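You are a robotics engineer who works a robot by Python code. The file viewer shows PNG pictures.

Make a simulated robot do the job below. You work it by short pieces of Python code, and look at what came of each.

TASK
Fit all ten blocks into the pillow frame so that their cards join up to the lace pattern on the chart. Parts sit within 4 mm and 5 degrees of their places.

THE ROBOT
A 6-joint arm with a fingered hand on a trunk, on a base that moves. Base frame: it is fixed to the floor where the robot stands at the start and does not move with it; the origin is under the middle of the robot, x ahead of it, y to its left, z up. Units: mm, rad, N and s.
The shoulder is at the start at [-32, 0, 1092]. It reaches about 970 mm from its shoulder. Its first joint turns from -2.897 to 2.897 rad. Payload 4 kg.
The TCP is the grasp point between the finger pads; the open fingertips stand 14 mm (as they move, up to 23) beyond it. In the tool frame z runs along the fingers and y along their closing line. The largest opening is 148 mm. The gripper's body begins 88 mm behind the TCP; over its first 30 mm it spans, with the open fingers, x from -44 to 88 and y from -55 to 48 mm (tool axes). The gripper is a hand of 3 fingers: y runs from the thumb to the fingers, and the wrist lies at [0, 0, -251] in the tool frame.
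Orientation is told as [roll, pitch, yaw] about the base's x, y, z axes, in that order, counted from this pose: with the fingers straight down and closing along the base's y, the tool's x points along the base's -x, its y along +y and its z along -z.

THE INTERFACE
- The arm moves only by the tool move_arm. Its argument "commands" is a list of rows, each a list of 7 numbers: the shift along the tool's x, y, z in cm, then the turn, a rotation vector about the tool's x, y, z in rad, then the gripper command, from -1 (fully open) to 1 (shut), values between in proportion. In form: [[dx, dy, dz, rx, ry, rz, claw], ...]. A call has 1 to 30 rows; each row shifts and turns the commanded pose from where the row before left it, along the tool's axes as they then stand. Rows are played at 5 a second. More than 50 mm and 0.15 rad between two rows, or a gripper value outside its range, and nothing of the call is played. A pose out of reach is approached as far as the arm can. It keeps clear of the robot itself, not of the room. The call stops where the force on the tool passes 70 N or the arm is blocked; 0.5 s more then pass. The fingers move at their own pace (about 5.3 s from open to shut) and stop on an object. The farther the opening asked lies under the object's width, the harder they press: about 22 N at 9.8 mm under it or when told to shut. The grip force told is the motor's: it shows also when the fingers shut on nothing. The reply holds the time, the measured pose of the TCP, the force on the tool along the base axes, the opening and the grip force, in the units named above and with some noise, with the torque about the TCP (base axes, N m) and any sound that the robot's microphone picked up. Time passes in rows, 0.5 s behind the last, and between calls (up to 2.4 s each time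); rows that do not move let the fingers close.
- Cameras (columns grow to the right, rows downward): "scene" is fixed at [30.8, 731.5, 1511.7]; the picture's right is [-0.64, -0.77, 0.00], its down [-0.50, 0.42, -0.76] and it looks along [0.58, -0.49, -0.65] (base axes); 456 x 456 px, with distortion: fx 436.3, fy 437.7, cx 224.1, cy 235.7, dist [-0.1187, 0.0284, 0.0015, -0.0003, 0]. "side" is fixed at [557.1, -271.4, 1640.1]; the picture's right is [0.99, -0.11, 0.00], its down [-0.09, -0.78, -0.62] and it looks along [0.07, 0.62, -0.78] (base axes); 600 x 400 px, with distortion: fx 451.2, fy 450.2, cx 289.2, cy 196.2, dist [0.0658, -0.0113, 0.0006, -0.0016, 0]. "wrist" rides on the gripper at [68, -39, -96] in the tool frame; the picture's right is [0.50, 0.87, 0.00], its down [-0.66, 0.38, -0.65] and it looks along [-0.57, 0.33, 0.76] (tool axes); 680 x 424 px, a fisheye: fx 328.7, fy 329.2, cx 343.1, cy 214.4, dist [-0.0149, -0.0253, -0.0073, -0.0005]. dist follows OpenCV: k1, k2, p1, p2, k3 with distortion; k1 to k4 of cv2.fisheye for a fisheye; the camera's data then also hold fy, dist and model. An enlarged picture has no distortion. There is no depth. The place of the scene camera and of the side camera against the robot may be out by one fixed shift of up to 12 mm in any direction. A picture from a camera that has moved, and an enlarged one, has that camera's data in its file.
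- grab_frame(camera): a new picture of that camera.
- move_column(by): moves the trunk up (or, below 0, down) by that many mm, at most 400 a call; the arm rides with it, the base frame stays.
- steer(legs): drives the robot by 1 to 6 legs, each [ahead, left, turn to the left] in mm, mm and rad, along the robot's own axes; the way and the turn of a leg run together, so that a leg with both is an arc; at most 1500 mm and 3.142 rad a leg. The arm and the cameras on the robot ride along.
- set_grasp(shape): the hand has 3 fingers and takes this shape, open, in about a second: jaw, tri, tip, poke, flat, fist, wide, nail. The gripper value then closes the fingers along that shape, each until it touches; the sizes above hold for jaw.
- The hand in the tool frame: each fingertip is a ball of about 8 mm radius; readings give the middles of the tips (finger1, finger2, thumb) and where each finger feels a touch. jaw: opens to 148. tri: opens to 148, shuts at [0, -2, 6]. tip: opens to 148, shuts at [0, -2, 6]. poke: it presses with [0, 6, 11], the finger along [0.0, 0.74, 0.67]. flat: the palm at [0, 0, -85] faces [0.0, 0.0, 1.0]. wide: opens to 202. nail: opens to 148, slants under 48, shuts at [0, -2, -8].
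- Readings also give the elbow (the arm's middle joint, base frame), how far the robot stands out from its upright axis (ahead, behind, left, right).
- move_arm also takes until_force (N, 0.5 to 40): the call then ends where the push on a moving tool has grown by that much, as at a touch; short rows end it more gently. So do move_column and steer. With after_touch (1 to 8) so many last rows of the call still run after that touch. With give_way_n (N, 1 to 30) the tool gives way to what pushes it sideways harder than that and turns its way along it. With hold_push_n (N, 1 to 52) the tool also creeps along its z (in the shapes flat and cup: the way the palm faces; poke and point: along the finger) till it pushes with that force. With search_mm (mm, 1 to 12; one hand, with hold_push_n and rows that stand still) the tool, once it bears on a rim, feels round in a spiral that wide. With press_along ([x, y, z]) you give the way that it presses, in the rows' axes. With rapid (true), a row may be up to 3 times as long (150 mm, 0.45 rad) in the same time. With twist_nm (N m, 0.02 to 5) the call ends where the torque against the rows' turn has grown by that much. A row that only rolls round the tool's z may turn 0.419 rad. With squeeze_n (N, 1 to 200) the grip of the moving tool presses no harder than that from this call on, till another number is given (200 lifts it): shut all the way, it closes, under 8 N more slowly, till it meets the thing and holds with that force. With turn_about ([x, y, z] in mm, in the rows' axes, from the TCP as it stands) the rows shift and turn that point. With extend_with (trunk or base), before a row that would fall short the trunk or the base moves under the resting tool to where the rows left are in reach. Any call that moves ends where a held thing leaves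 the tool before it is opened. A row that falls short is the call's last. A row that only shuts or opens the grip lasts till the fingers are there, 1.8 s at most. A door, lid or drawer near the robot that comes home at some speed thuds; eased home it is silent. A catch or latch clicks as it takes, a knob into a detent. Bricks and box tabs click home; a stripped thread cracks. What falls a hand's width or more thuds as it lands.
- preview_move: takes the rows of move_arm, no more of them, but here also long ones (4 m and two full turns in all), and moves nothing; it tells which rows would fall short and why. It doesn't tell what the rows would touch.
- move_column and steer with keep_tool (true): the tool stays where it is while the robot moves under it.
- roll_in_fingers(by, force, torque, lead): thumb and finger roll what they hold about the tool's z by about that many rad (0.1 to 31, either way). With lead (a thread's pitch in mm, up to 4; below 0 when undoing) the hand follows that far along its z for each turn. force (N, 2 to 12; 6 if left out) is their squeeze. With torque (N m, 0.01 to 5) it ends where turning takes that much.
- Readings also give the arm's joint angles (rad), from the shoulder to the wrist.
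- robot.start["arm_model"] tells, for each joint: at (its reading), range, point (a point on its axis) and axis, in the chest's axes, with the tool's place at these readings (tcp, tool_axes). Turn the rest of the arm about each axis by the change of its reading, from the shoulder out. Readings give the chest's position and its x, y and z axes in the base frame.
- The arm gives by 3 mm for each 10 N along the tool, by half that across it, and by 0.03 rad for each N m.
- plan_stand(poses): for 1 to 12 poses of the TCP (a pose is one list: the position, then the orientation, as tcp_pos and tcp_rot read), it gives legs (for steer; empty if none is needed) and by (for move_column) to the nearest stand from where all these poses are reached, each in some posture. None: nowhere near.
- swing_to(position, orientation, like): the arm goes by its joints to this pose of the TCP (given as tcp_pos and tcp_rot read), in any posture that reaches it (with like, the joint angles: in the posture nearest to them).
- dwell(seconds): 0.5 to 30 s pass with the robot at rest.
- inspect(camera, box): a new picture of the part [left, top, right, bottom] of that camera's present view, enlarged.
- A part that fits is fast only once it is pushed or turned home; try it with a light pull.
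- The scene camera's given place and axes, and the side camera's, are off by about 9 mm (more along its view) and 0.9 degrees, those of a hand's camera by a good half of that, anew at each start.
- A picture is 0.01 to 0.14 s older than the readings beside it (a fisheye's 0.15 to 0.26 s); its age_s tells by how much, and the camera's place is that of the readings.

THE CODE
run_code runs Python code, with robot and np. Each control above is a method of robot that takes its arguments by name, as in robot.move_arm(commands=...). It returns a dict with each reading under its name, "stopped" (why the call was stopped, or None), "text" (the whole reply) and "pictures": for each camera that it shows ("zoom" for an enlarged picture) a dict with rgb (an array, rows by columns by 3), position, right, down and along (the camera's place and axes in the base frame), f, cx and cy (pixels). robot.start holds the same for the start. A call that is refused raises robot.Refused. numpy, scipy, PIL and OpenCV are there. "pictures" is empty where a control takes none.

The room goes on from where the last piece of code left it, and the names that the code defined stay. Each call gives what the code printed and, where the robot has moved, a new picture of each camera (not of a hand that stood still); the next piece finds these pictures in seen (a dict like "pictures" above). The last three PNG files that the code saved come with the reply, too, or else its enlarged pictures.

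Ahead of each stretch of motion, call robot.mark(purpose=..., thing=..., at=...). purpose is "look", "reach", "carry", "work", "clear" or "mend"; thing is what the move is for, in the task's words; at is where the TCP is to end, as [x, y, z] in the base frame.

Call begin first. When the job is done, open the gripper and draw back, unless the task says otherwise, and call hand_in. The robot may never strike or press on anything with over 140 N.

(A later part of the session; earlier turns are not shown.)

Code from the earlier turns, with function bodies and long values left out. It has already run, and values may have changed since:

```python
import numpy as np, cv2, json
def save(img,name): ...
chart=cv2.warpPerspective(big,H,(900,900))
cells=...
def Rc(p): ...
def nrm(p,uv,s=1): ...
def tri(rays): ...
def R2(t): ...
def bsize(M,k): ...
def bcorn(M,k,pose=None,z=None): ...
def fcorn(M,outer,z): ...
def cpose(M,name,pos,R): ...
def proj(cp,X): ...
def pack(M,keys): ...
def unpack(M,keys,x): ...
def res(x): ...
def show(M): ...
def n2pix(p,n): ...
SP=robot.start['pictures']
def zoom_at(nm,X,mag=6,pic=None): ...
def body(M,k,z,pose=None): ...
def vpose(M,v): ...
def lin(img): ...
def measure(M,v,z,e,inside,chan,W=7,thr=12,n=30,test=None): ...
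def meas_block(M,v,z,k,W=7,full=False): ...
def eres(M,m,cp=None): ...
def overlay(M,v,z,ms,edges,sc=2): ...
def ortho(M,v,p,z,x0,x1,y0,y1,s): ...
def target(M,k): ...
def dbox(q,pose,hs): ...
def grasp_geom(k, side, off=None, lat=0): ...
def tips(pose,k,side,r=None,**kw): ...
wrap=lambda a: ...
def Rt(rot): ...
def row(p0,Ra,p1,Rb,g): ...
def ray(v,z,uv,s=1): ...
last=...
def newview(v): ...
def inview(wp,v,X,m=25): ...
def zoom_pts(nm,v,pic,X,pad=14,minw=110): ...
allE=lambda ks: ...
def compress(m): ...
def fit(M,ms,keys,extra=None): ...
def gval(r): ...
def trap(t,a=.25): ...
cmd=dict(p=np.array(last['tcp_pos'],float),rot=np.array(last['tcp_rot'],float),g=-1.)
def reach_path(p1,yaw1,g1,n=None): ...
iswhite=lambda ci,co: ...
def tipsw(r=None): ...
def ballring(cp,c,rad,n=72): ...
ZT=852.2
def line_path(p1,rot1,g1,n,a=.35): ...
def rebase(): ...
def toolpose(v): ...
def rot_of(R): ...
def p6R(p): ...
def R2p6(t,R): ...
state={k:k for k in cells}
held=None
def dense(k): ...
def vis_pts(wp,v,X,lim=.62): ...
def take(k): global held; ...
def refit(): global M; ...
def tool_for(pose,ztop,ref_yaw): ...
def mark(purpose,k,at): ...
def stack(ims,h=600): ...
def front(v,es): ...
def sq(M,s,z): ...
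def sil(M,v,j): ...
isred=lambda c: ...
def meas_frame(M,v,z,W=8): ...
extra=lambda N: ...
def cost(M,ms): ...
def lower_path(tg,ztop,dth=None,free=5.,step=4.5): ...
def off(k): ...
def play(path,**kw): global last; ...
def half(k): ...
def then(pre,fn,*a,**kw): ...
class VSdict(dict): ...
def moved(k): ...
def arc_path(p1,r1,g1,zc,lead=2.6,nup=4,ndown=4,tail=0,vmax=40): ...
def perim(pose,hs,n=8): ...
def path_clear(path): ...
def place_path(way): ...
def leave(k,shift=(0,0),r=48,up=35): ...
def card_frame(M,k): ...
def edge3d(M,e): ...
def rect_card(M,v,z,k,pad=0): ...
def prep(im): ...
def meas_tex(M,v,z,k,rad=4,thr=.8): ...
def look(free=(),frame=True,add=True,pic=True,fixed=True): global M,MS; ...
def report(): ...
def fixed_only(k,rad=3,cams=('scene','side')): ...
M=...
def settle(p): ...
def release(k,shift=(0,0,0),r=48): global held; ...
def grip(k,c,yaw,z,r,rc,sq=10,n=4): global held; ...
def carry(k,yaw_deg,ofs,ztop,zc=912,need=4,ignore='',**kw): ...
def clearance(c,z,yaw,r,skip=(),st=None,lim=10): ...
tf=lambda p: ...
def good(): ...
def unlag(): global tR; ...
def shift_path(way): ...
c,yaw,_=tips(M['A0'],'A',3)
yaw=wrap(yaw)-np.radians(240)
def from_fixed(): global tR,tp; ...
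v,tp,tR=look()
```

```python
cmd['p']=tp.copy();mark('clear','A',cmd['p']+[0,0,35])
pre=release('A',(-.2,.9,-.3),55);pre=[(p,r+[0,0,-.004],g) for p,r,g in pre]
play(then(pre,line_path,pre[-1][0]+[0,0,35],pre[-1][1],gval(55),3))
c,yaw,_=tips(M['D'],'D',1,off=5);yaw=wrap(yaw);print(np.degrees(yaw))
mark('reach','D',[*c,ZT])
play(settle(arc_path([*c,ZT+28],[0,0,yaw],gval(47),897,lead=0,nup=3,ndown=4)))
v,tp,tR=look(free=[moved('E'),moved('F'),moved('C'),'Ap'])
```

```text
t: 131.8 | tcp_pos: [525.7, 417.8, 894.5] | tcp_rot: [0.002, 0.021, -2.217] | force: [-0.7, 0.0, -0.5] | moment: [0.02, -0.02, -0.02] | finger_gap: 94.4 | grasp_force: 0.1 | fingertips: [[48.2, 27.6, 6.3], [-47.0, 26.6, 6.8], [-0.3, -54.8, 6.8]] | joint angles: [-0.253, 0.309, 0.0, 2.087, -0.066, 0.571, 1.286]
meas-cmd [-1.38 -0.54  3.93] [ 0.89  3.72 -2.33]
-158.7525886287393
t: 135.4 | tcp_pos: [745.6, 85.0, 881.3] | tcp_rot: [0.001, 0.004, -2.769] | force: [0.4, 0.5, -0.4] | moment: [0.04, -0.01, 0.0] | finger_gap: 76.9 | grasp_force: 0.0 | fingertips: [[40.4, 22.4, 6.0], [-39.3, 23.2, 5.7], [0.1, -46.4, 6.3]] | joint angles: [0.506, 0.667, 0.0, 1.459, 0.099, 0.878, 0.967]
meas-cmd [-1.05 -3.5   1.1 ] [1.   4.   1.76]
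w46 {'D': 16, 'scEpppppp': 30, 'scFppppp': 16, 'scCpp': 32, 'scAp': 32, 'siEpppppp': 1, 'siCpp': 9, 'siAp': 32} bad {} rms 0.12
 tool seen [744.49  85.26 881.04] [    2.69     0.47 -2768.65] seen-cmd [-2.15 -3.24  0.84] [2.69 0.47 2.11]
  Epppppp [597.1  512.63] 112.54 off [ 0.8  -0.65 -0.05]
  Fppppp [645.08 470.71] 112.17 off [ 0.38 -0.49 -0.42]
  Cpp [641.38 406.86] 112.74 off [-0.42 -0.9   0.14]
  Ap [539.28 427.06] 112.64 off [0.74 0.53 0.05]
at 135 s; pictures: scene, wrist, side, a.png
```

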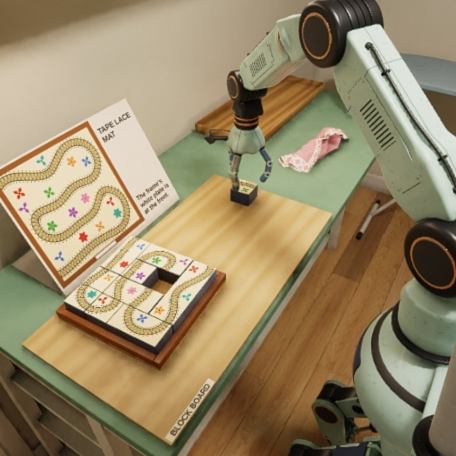

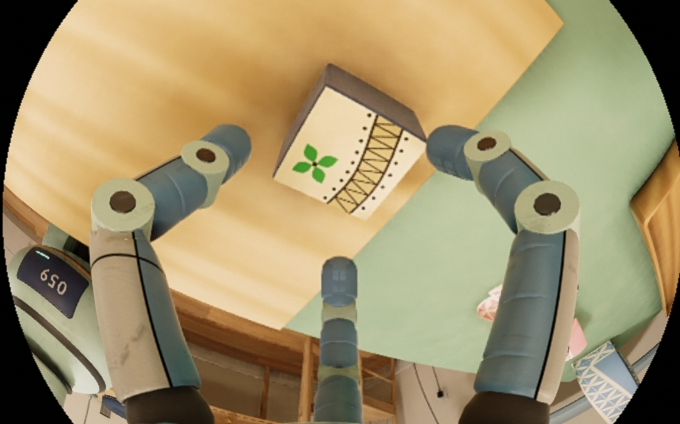

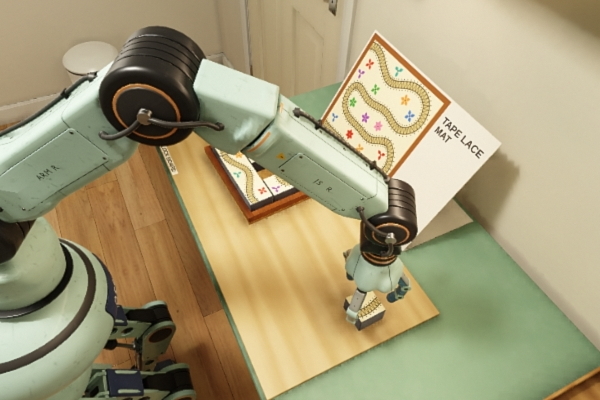

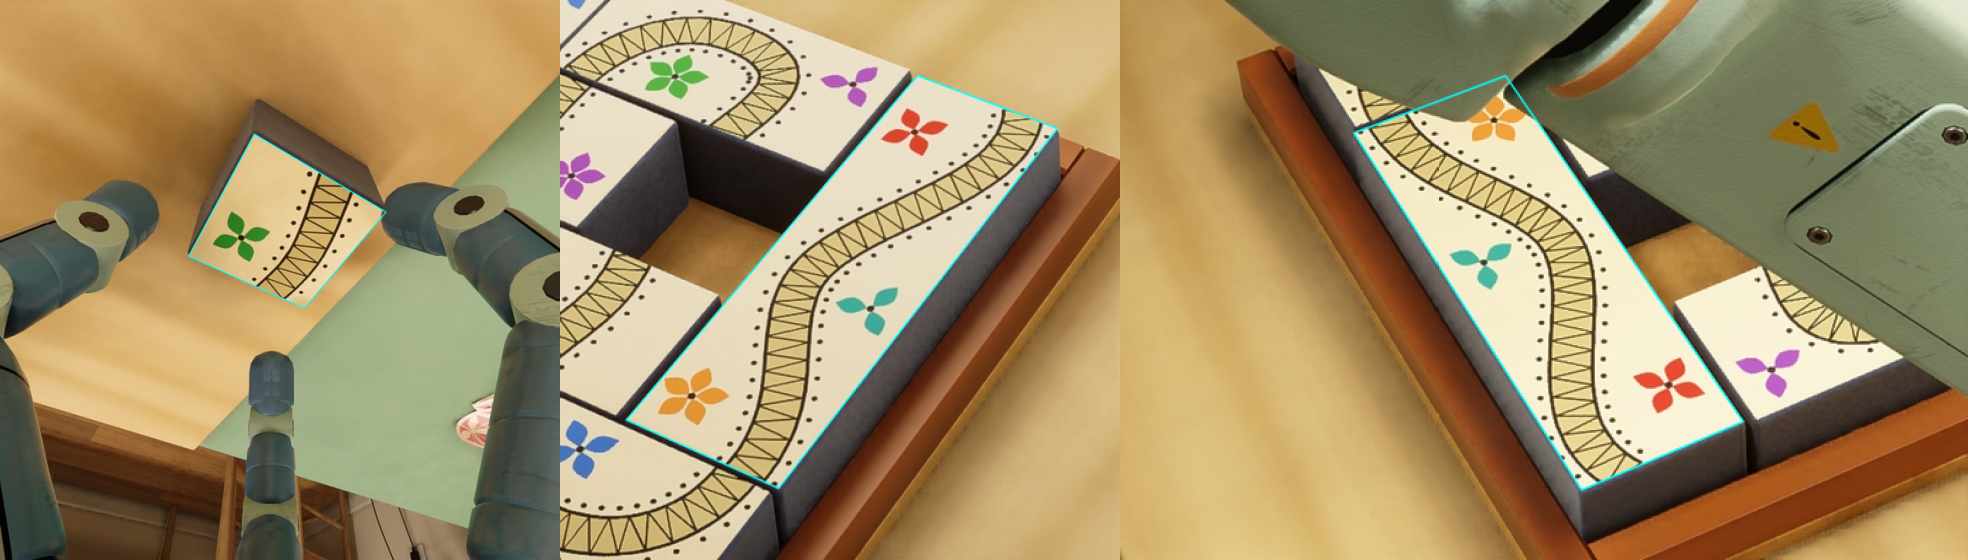

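```python
grip('D',c,yaw,ZT,47,27.5)
v,tp,tR=look()
if good():
    carry('D',-68,(-3,3),910,zc=917,lead=1.5,nup=5,ndown=3,tail=0,vmax=36)
    v,tp,tR=look();from_fixed()
```

```text
t: 137.9 | tcp_pos: [747.7, 91.2, 851.9] | tcp_rot: [0.001, 0.004, -2.769] | force: [-0.5, -1.1, -0.6] | mean force: [0.24, 0.35, -0.52] | moment: [0.0, 0.01, 0.03] | finger_gap: 55.7 | grasp_force: 9.8 | fingertips: [[32.4, 15.8, 5.9], [-33.5, 16.0, 5.2], [-0.3, -32.0, 4.9]] | touch: [[27.8, 15.6, 6.1], [-27.7, 15.5, 5.9], [-0.2, -25.9, 5.2]] | joint angles: [0.494, 0.717, 0.0, 1.459, 0.101, 0.826, 0.976]
meas-cmd [ 1.05  2.7  -0.3 ] [3.69 4.47 3.86]
w47 {'Dhw47': 15, 'scDhw47': 14, 'siDhw47': 10} bad {} rms 0.16
 tool seen [746.89  90.08 850.82] [    4.01     1.78 -2767.66] seen-cmd [ 0.24  1.58 -1.38] [6.7  2.26 5.21]
 held [747.63  88.43 853.38] deg [21.57  0.38  0.17] in tool [ 0.09  1.82 -2.55] sd [0.06 0.05 0.07] off [-391.96   -5.01  -91.03] bottom off [-391.67   -5.  ]
17 rows; clearance {'C': 9.9, 'A': 9.9, 'F': 10.9, 'E': 11.1}
t: 141.9 | tcp_pos: [590.3, 445.2, 908.6] | tcp_rot: [0.012, 0.004, -1.18] | force: [-0.2, -0.7, -0.7] | moment: [-0.05, -0.03, 0.02] | finger_gap: 55.5 | grasp_force: 9.8 | fingertips: [[32.4, 15.8, 5.9], [-33.8, 16.6, 5.5], [-0.2, -30.8, 4.3]] | touch: [[27.9, 15.8, 5.9], [-27.9, 17.4, 6.4], [0.6, -24.7, 4.9]] | joint angles: [-0.229, 0.415, 0.0, 1.824, -0.047, 0.735, 0.204]
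meas-cmd [1.12 1.51 1.18] [ 0.63  1.84 -1.1 ]
w48 {'Ap': 22, 'Cpp': 5, 'Epppppp': 26, 'Fppppp': 5, 'Gppp': 20, 'Hppp': 23, 'Ipppp': 11, 'Jppp': 24, 'Dhw48': 15, 'scDhw48': 16, 'siDhw48': 15} bad {} rms 0.27
 tool seen [590.88 445.11 907.3 ] [   12.69     3.63 -1179.79] seen-cmd [ 1.7   1.42 -0.13] [ 1.32  1.47 -0.89]
 held [592.86 446.22 910.29] deg [112.29   0.28   0.25] in tool [ 0.28  2.29 -2.97] sd [0.04 0.03 0.05] off [-2.16  0.42 -0.31] bottom off [-1.91  0.5 ]
Dhw48 31 rms 0.21 off [-2.09  0.29 -0.11] [910.23] [ 0.22 -0.03]
at 142 s; pictures: scene, wrist, side, a.png
```

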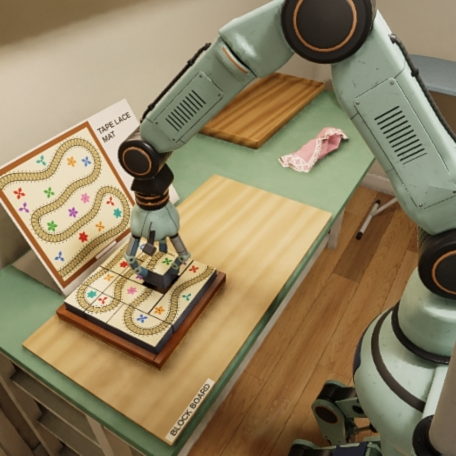

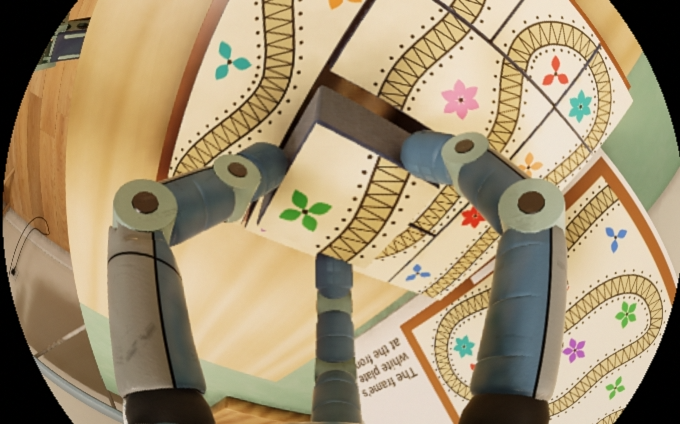

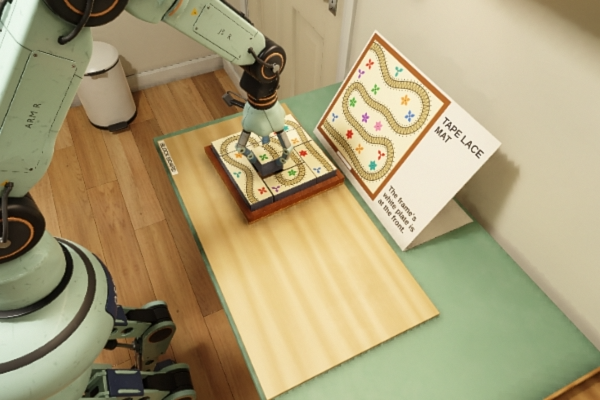

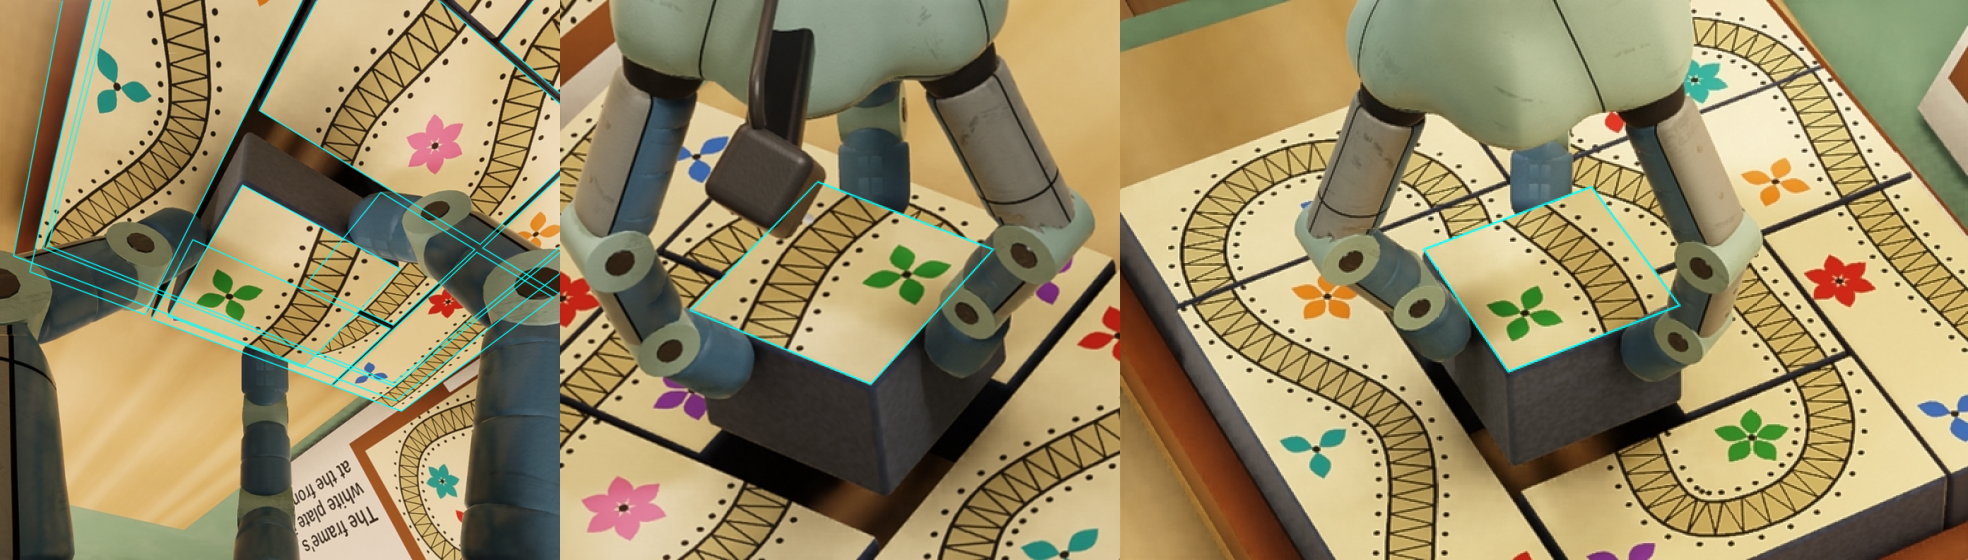

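```python
play(settle(shift_path([(-.8,.2,903.5),(.1,.1,899.7)])),until_force=3)
v,tp,tR=look()
o_=off(held['key']);b_=o_[:2]+R2(-M['fr'][2])@(-40*p6R(M[held['key']])[:2,2]);print('bottom',b_)
if np.abs(b_-[.2,.1]).max()<.8 and abs(o_[2])<.6 and not last['stopped']:
    a_=o_[:2]+(np.array([.2,.1])-b_)*.7
    play(settle(shift_path([(*a_,z) for z in(897,893,888,883,878.5,874.6)])),until_force=3)
    v,tp,tR=look()
```

```text
t: 142.7 | tcp_pos: [589.5, 448.3, 901.1] | tcp_rot: [0.013, 0.005, -1.181] | force: [-1.3, 0.1, -0.1] | moment: [0.03, 0.01, 0.01] | finger_gap: 55.4 | grasp_force: 10.1 | fingertips: [[32.4, 15.8, 5.9], [-33.0, 17.1, 5.9], [-0.2, -30.8, 4.3]] | touch: [[28.2, 17.1, 5.8], [-27.5, 16.4, 5.9], [0.0, -25.1, 4.6]] | joint angles: [-0.232, 0.431, 0.0, 1.826, -0.049, 0.719, 0.211]
meas-cmd [0.99 2.52 1.2 ] [ 1.63  2.84 -4.09]
w49 {'Ap': 22, 'Cpp': 9, 'Epppppp': 26, 'Fppppp': 7, 'Gppp': 20, 'Hppp': 23, 'Ipppp': 7, 'Jppp': 24, 'Dhw49': 8, 'scDhw49': 2, 'siDhw49': 15} bad {'Dhw49': 6, 'scDhw49': 8} rms 0.21
 tool seen [590.9  447.19 901.59] [   13.18     5.21 -1180.85] seen-cmd [2.38 1.41 1.69] [ 1.81  3.05 -3.94]
 held [592.68 447.56 903.45] deg [112.74  -0.16  -0.4 ] in tool [-0.33  1.82 -1.84] sd [0.07 0.04 0.06] off [-0.86  0.07  0.15] bottom off [-1.07 -0.15]
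bottom [-1.07 -0.15]
at 143 s; pictures: scene, wrist, side, a.png
```

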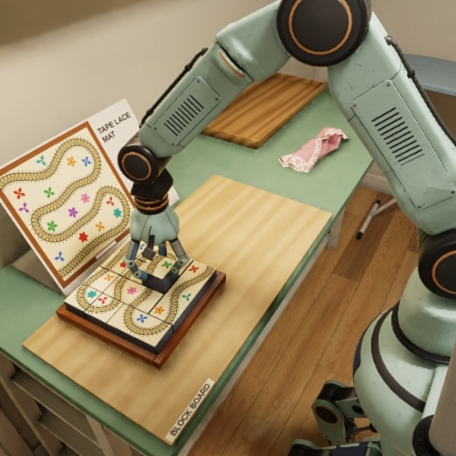

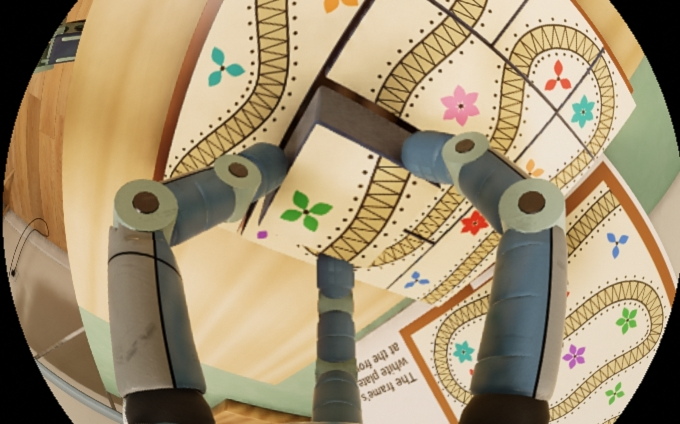

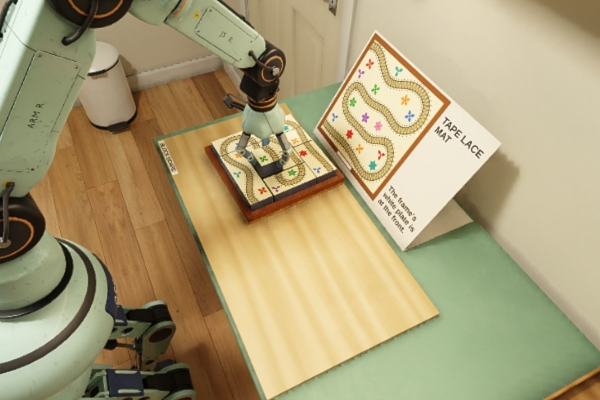

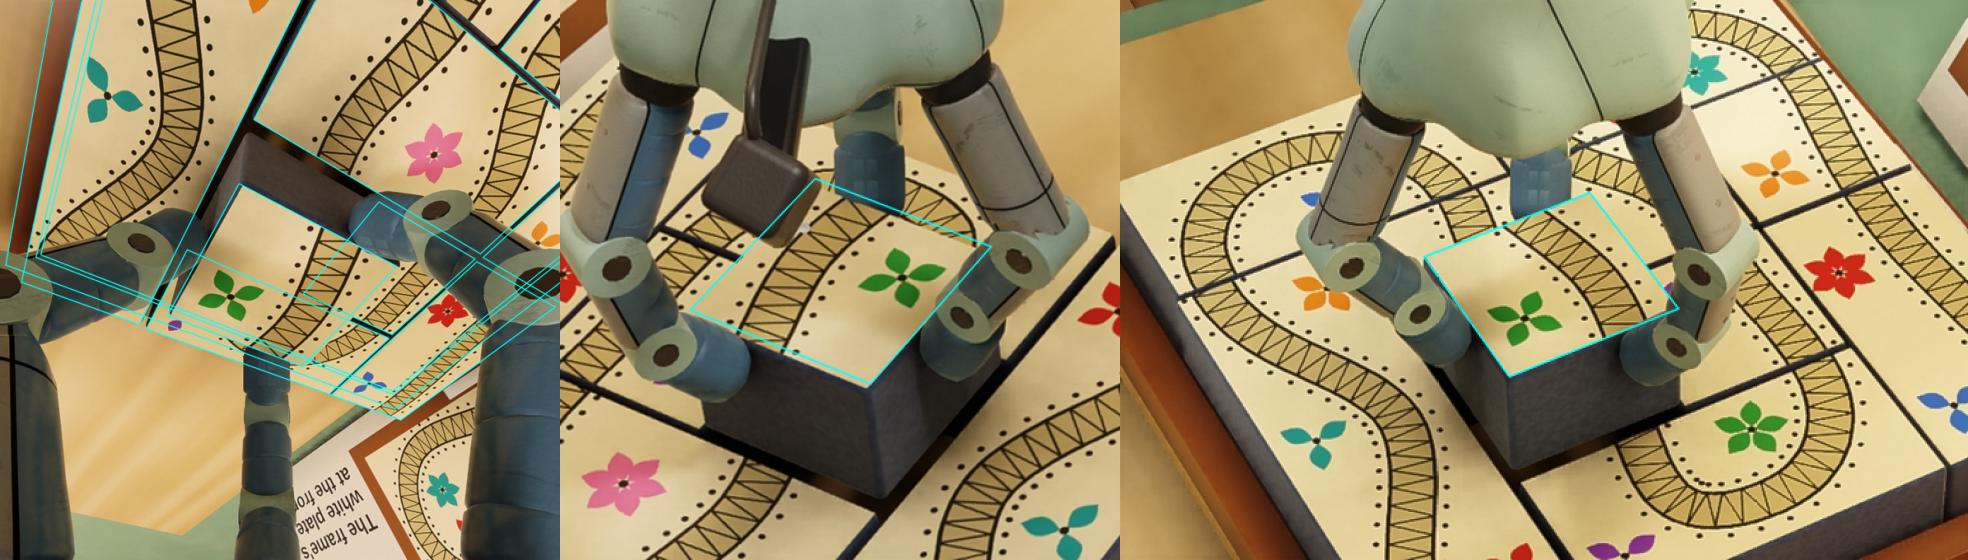

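```python
p=M['Dhw48'];t48,R48=toolpose('w48');held.update(t=R48.T@(p[[0,1,3]]-t48),R=R48.T@p6R(p))
from_fixed();from_fixed()
o_=off(held['key']);b_=o_[:2]+R2(-M['fr'][2])@(-40*p6R(M[held['key']])[:2,2]);print('bottom',b_,tp)
save(np.zeros((8,8,3)),'a.png')
```

```text
Dhw49 28 rms 0.15 off [ 0.22 -0.46  0.06] [902.27] [ 0.18 -0.03]
Dhw49 28 rms 0.16 off [ 0.23 -0.45  0.07] [902.28] [ 0.2  -0.03]
bottom [ 0.35 -0.53] [590.68 447.53 899.35]
at 143 s; pictures: a.png
```

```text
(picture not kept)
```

```python
play(settle(shift_path([(.15,0,z) for z in(897,893,888,883,878.5,874.8)])),until_force=3)
pj=M[held['key']].copy();pj[3]+=last['tcp_pos'][2]-901.1;M[held['key']]=pj;from_fixed();print(tp)
```

```text
t: 144.5 | tcp_pos: [589.8, 446.8, 877.6] | tcp_rot: [0.013, 0.005, -1.181] | force: [1.0, -0.2, 0.2] | moment: [0.0, 0.0, 0.0] | finger_gap: 55.7 | grasp_force: 10.2 | fingertips: [[33.1, 16.7, 6.5], [-33.3, 16.7, 5.9], [-0.2, -30.8, 4.3]] | touch: [[28.2, 15.9, 6.2], [-27.7, 16.8, 5.7], [0.4, -24.1, 4.0]] | joint angles: [-0.229, 0.473, 0.0, 1.834, -0.052, 0.668, 0.211]
meas-cmd [1.68 1.26 2.25] [ 1.63  2.84 -2.88]
Dhw49 29 rms 0.10 off [-0.68 -0.53 -0.25] [879.28] [0.34 0.24]
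[591.08 446.74 876.36]
at 144 s; pictures: scene, wrist, side, 875_zoom.png, 876_zoom.png
```

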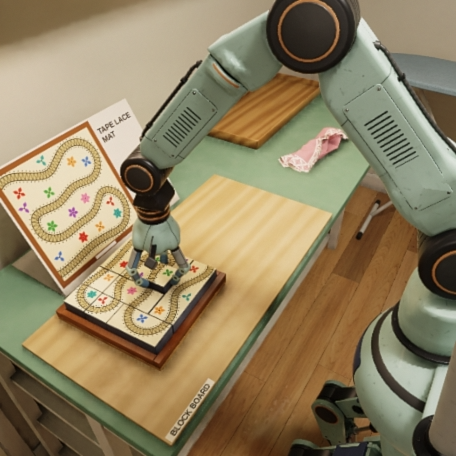

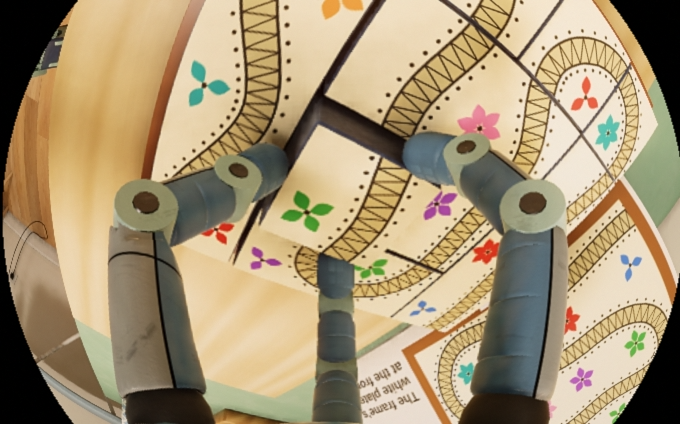

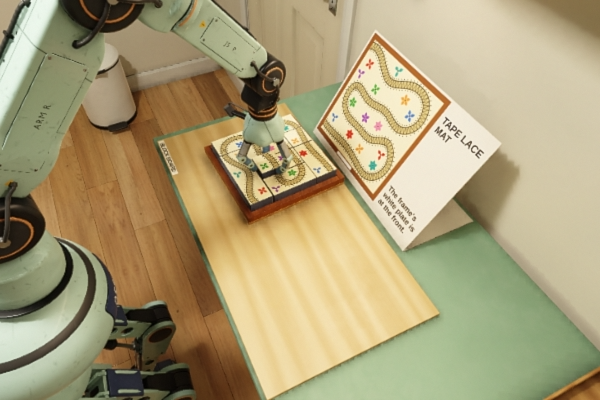

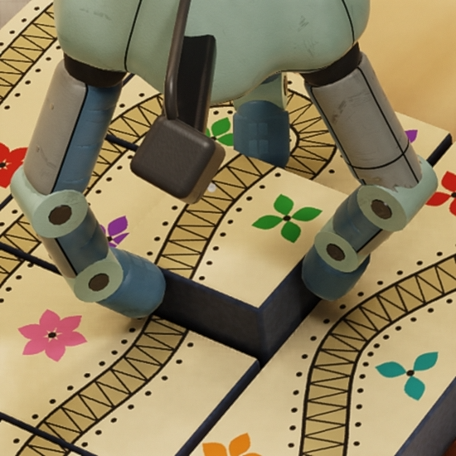

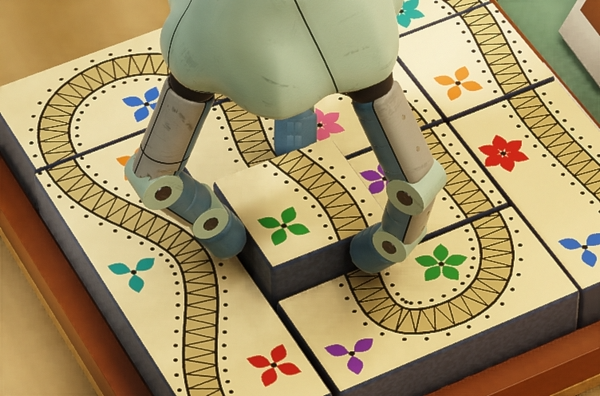

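```python
cmd['p']=tp.copy();mark('clear','D',cmd['p']+[0,0,25])
pre=release('D',(.5,.3,-2),46);play([pre[0],pre[0],pre[1]])
def check6(k):
    s=state[k];M[k+'chk']=np.r_[M[s],M['zp'][0],0,0];return fixed_only(k+'chk')
check6('D');
```

```text
t: 146.0 | tcp_pos: [589.7, 447.6, 875.8] | tcp_rot: [0.011, 0.007, -1.18] | force: [-0.4, -0.7, 0.0] | mean force: [-0.02, 0.03, -0.27] | moment: [-0.01, 0.02, -0.05] | finger_gap: 76.0 | grasp_force: 0.0 | fingertips: [[39.7, 22.9, 5.8], [-39.6, 22.4, 6.1], [-0.1, -45.5, 6.4]] | joint angles: [-0.23, 0.476, 0.0, 1.834, -0.052, 0.665, 0.213]
meas-cmd [-0.91  0.52  1.44] [-0.37  4.84 -1.88]
Dchk 32 rms 0.10 off [ 0.55 -1.26 -0.  ] [860.06] [ 0.02 -0.18]
at 146 s; pictures: scene, wrist, side, 880_zoom.png, 881_zoom.png
```

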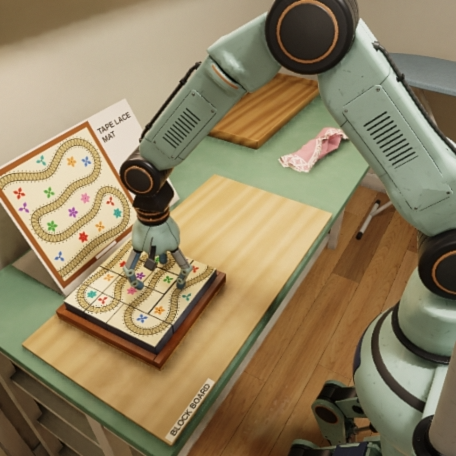

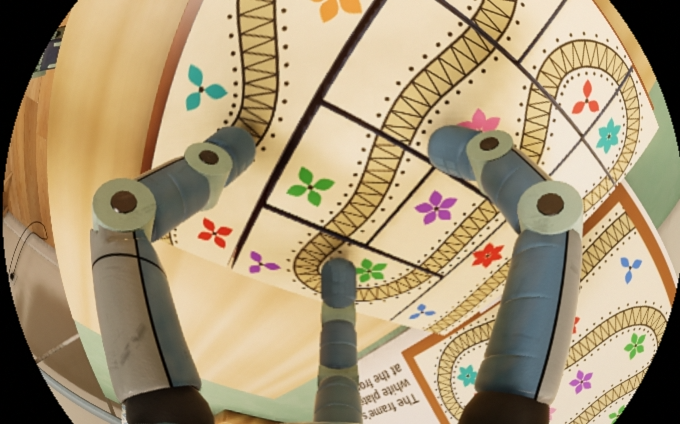

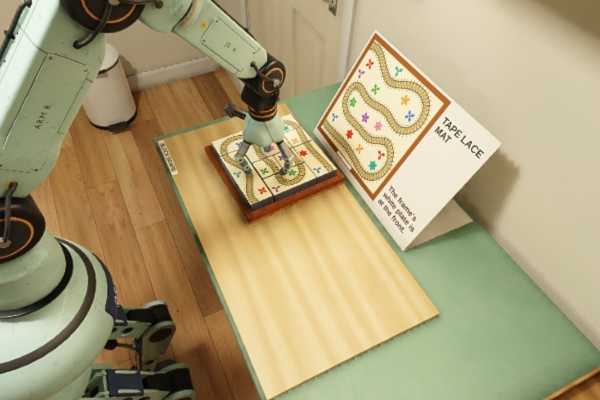

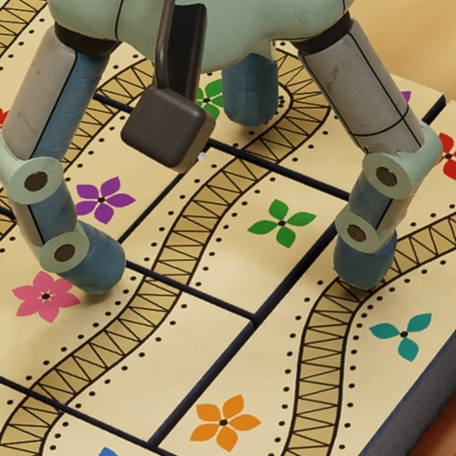

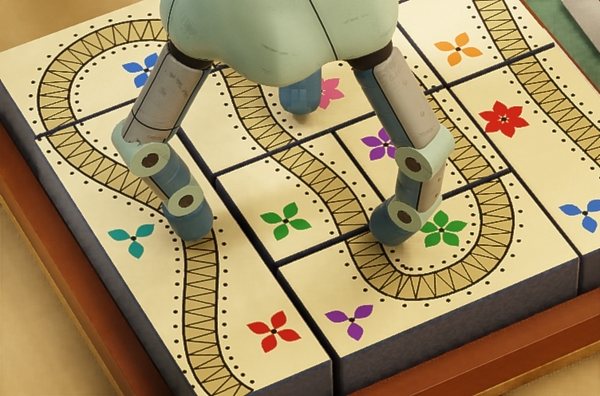

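```python
end=[510.,140.,1050.]
robot.mark(purpose='clear',thing='the finished pillow frame',at=end)
play(settle(arc_path(end,[0,0,cmd['rot'][2]],-1.,1050,lead=1.5,nup=10,ndown=3,vmax=36)))
fr0=M['fr'].copy();mm=[]
for nm in('scene','side'):
    for j in range(4):
        z=zoom_pts(nm,nm,SP[nm],np.array(edge3d(M,('fr','fi',j))),pad=8,minw=70);mm+=[m for m in meas_frame(M,nm,z,5) if m['e'][2]==j and m['e'][1]=='fo']
print('frame edges, px from the start:',[(m['v'],m['e'][2],len(m['n']),round(float(eres(M,m).mean()),1)) for m in mm])
for k in cells: check6(k)
z=zoom_pts('scene','scene',SP['scene'],np.r_[fcorn(M,1,812),fcorn(M,1,862)],pad=4)
g_=np.linspace(-1,1,900)*M['dim'][0]*2*450/400;X,Y=np.meshgrid(g_,-g_)
Pw=np.c_[M['fr'][:2]+np.c_[X.ravel(),Y.ravel()]@R2(M['fr'][2]).T,np.full(X.size,M['zp'][0])]
uv=n2pix(z,proj(vpose(M,'scene'),Pw)).reshape(900,900,2).astype(np.float32)
save(stack([chart,cv2.remap(z['rgb'],uv[...,0],uv[...,1],cv2.INTER_CUBIC)],800),'a.png')
z2=zoom_pts('side','side',SP['side'],np.r_[fcorn(M,1,812),fcorn(M,1,862)],pad=4)
save(stack([overlay(M,nm,q,[],[('fr','fo',j) for j in range(4)]) for nm,q in(('scene',z),('side',z2))],760),'b.png')
```

```text
t: 149.3 | tcp_pos: [507.4, 138.3, 1049.2] | tcp_rot: [0.002, 0.004, -1.178] | force: [0.4, 0.2, 0.4] | moment: [0.01, 0.01, 0.02] | finger_gap: 147.8 | grasp_force: 0.0 | fingertips: [[71.1, 41.1, 6.4], [-71.2, 41.6, 6.3], [0.4, -81.9, 6.5]] | joint angles: [0.513, -0.136, 0.0, 2.175, 0.098, 0.969, -0.621]
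meas-cmd [-2.6 -1.7 -0.8] [2.   4.   0.12]
frame edges, px from the start: [('side', 2, 37, -0.2)]
Achk 41 rms 0.12 off [0.69 0.5  0.04] [860.04] [ 0.04 -0.25]
Bchk 51 rms 0.06 off [ 0.54 -1.06  0.07] [859.98] [ 0.   -0.11]
Cchk 64 rms 0.08 off [-0.38 -0.82  0.17] [860.13] [ 0.05 -0.04]
Dchk 32 rms 0.10 off [ 0.54 -1.26 -0.03] [860.05] [ 0.02 -0.17]
Echk 60 rms 0.10 off [ 0.76 -0.7  -0.04] [859.99] [ 0.   -0.09]
Fchk 32 rms 0.09 off [ 0.36 -0.87 -0.06] [860.06] [ 0.02 -0.13]
Gchk 40 rms 0.09 off [ 0.4  -0.38  0.08] [860.] [ 0.02 -0.14]
Hchk 64 rms 0.16 off [-0.42 -0.31  0.02] [860.11] [ 0.05 -0.09]
Ichk 36 rms 0.12 off [-0.   -0.53  0.05] [859.98] [-0.01 -0.16]
Jchk 48 rms 0.09 off [-0.49 -0.32 -0.03] [860.02] [ 0.02 -0.09]
at 149 s; pictures: scene, wrist, side, a.png, b.png
```

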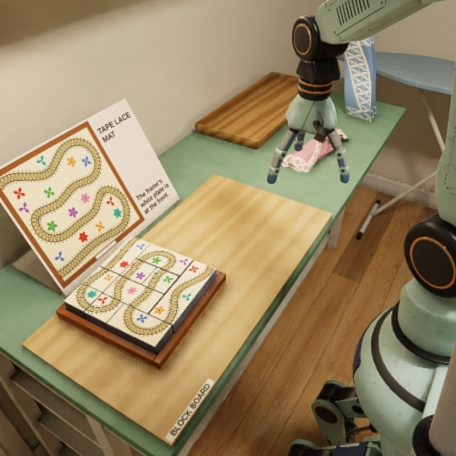

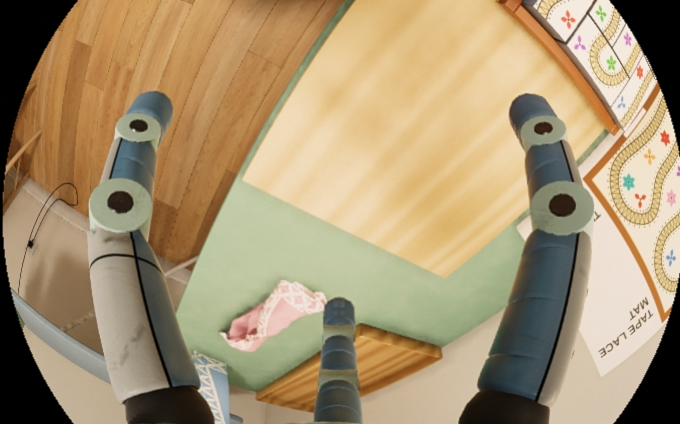

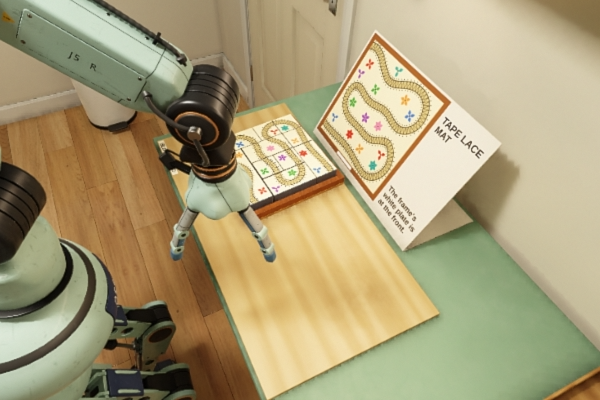

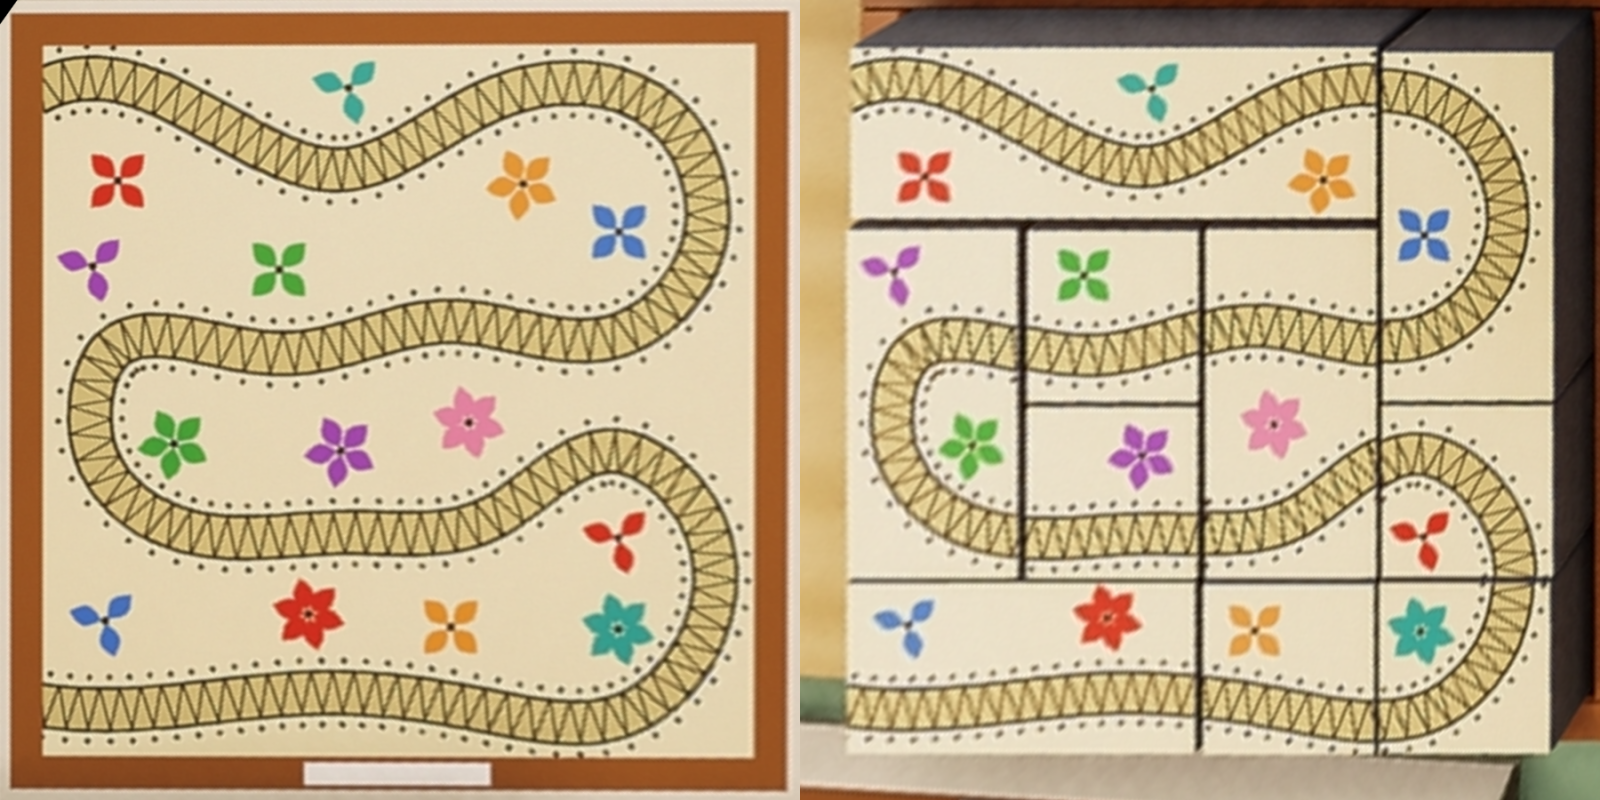

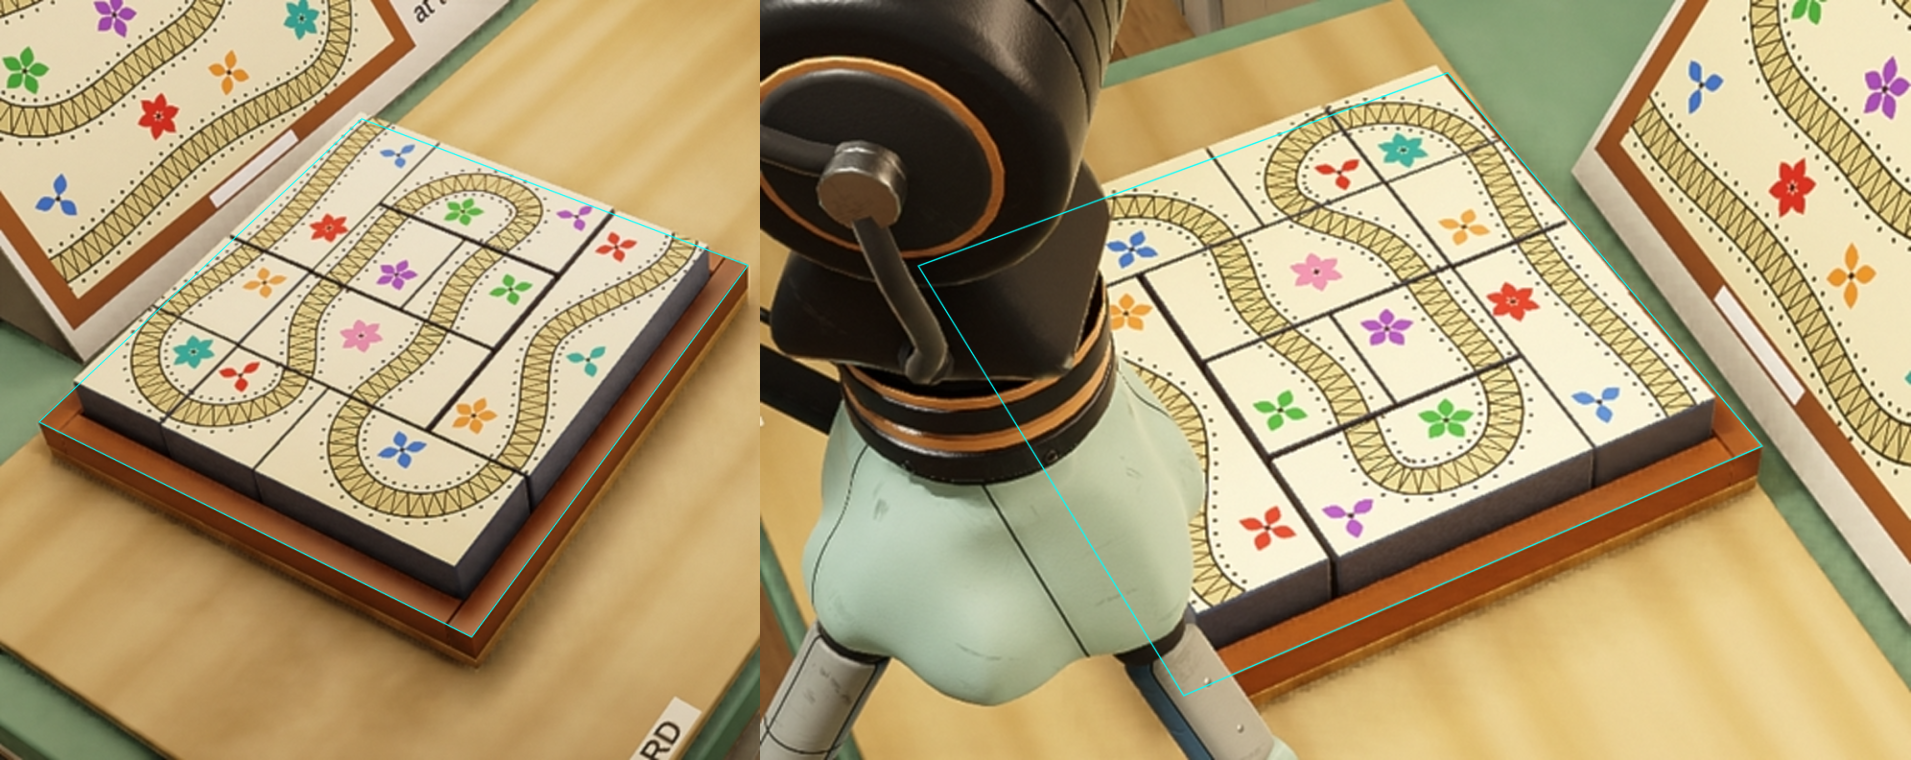

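Request:
hand_in()

```text
Handed in.
```

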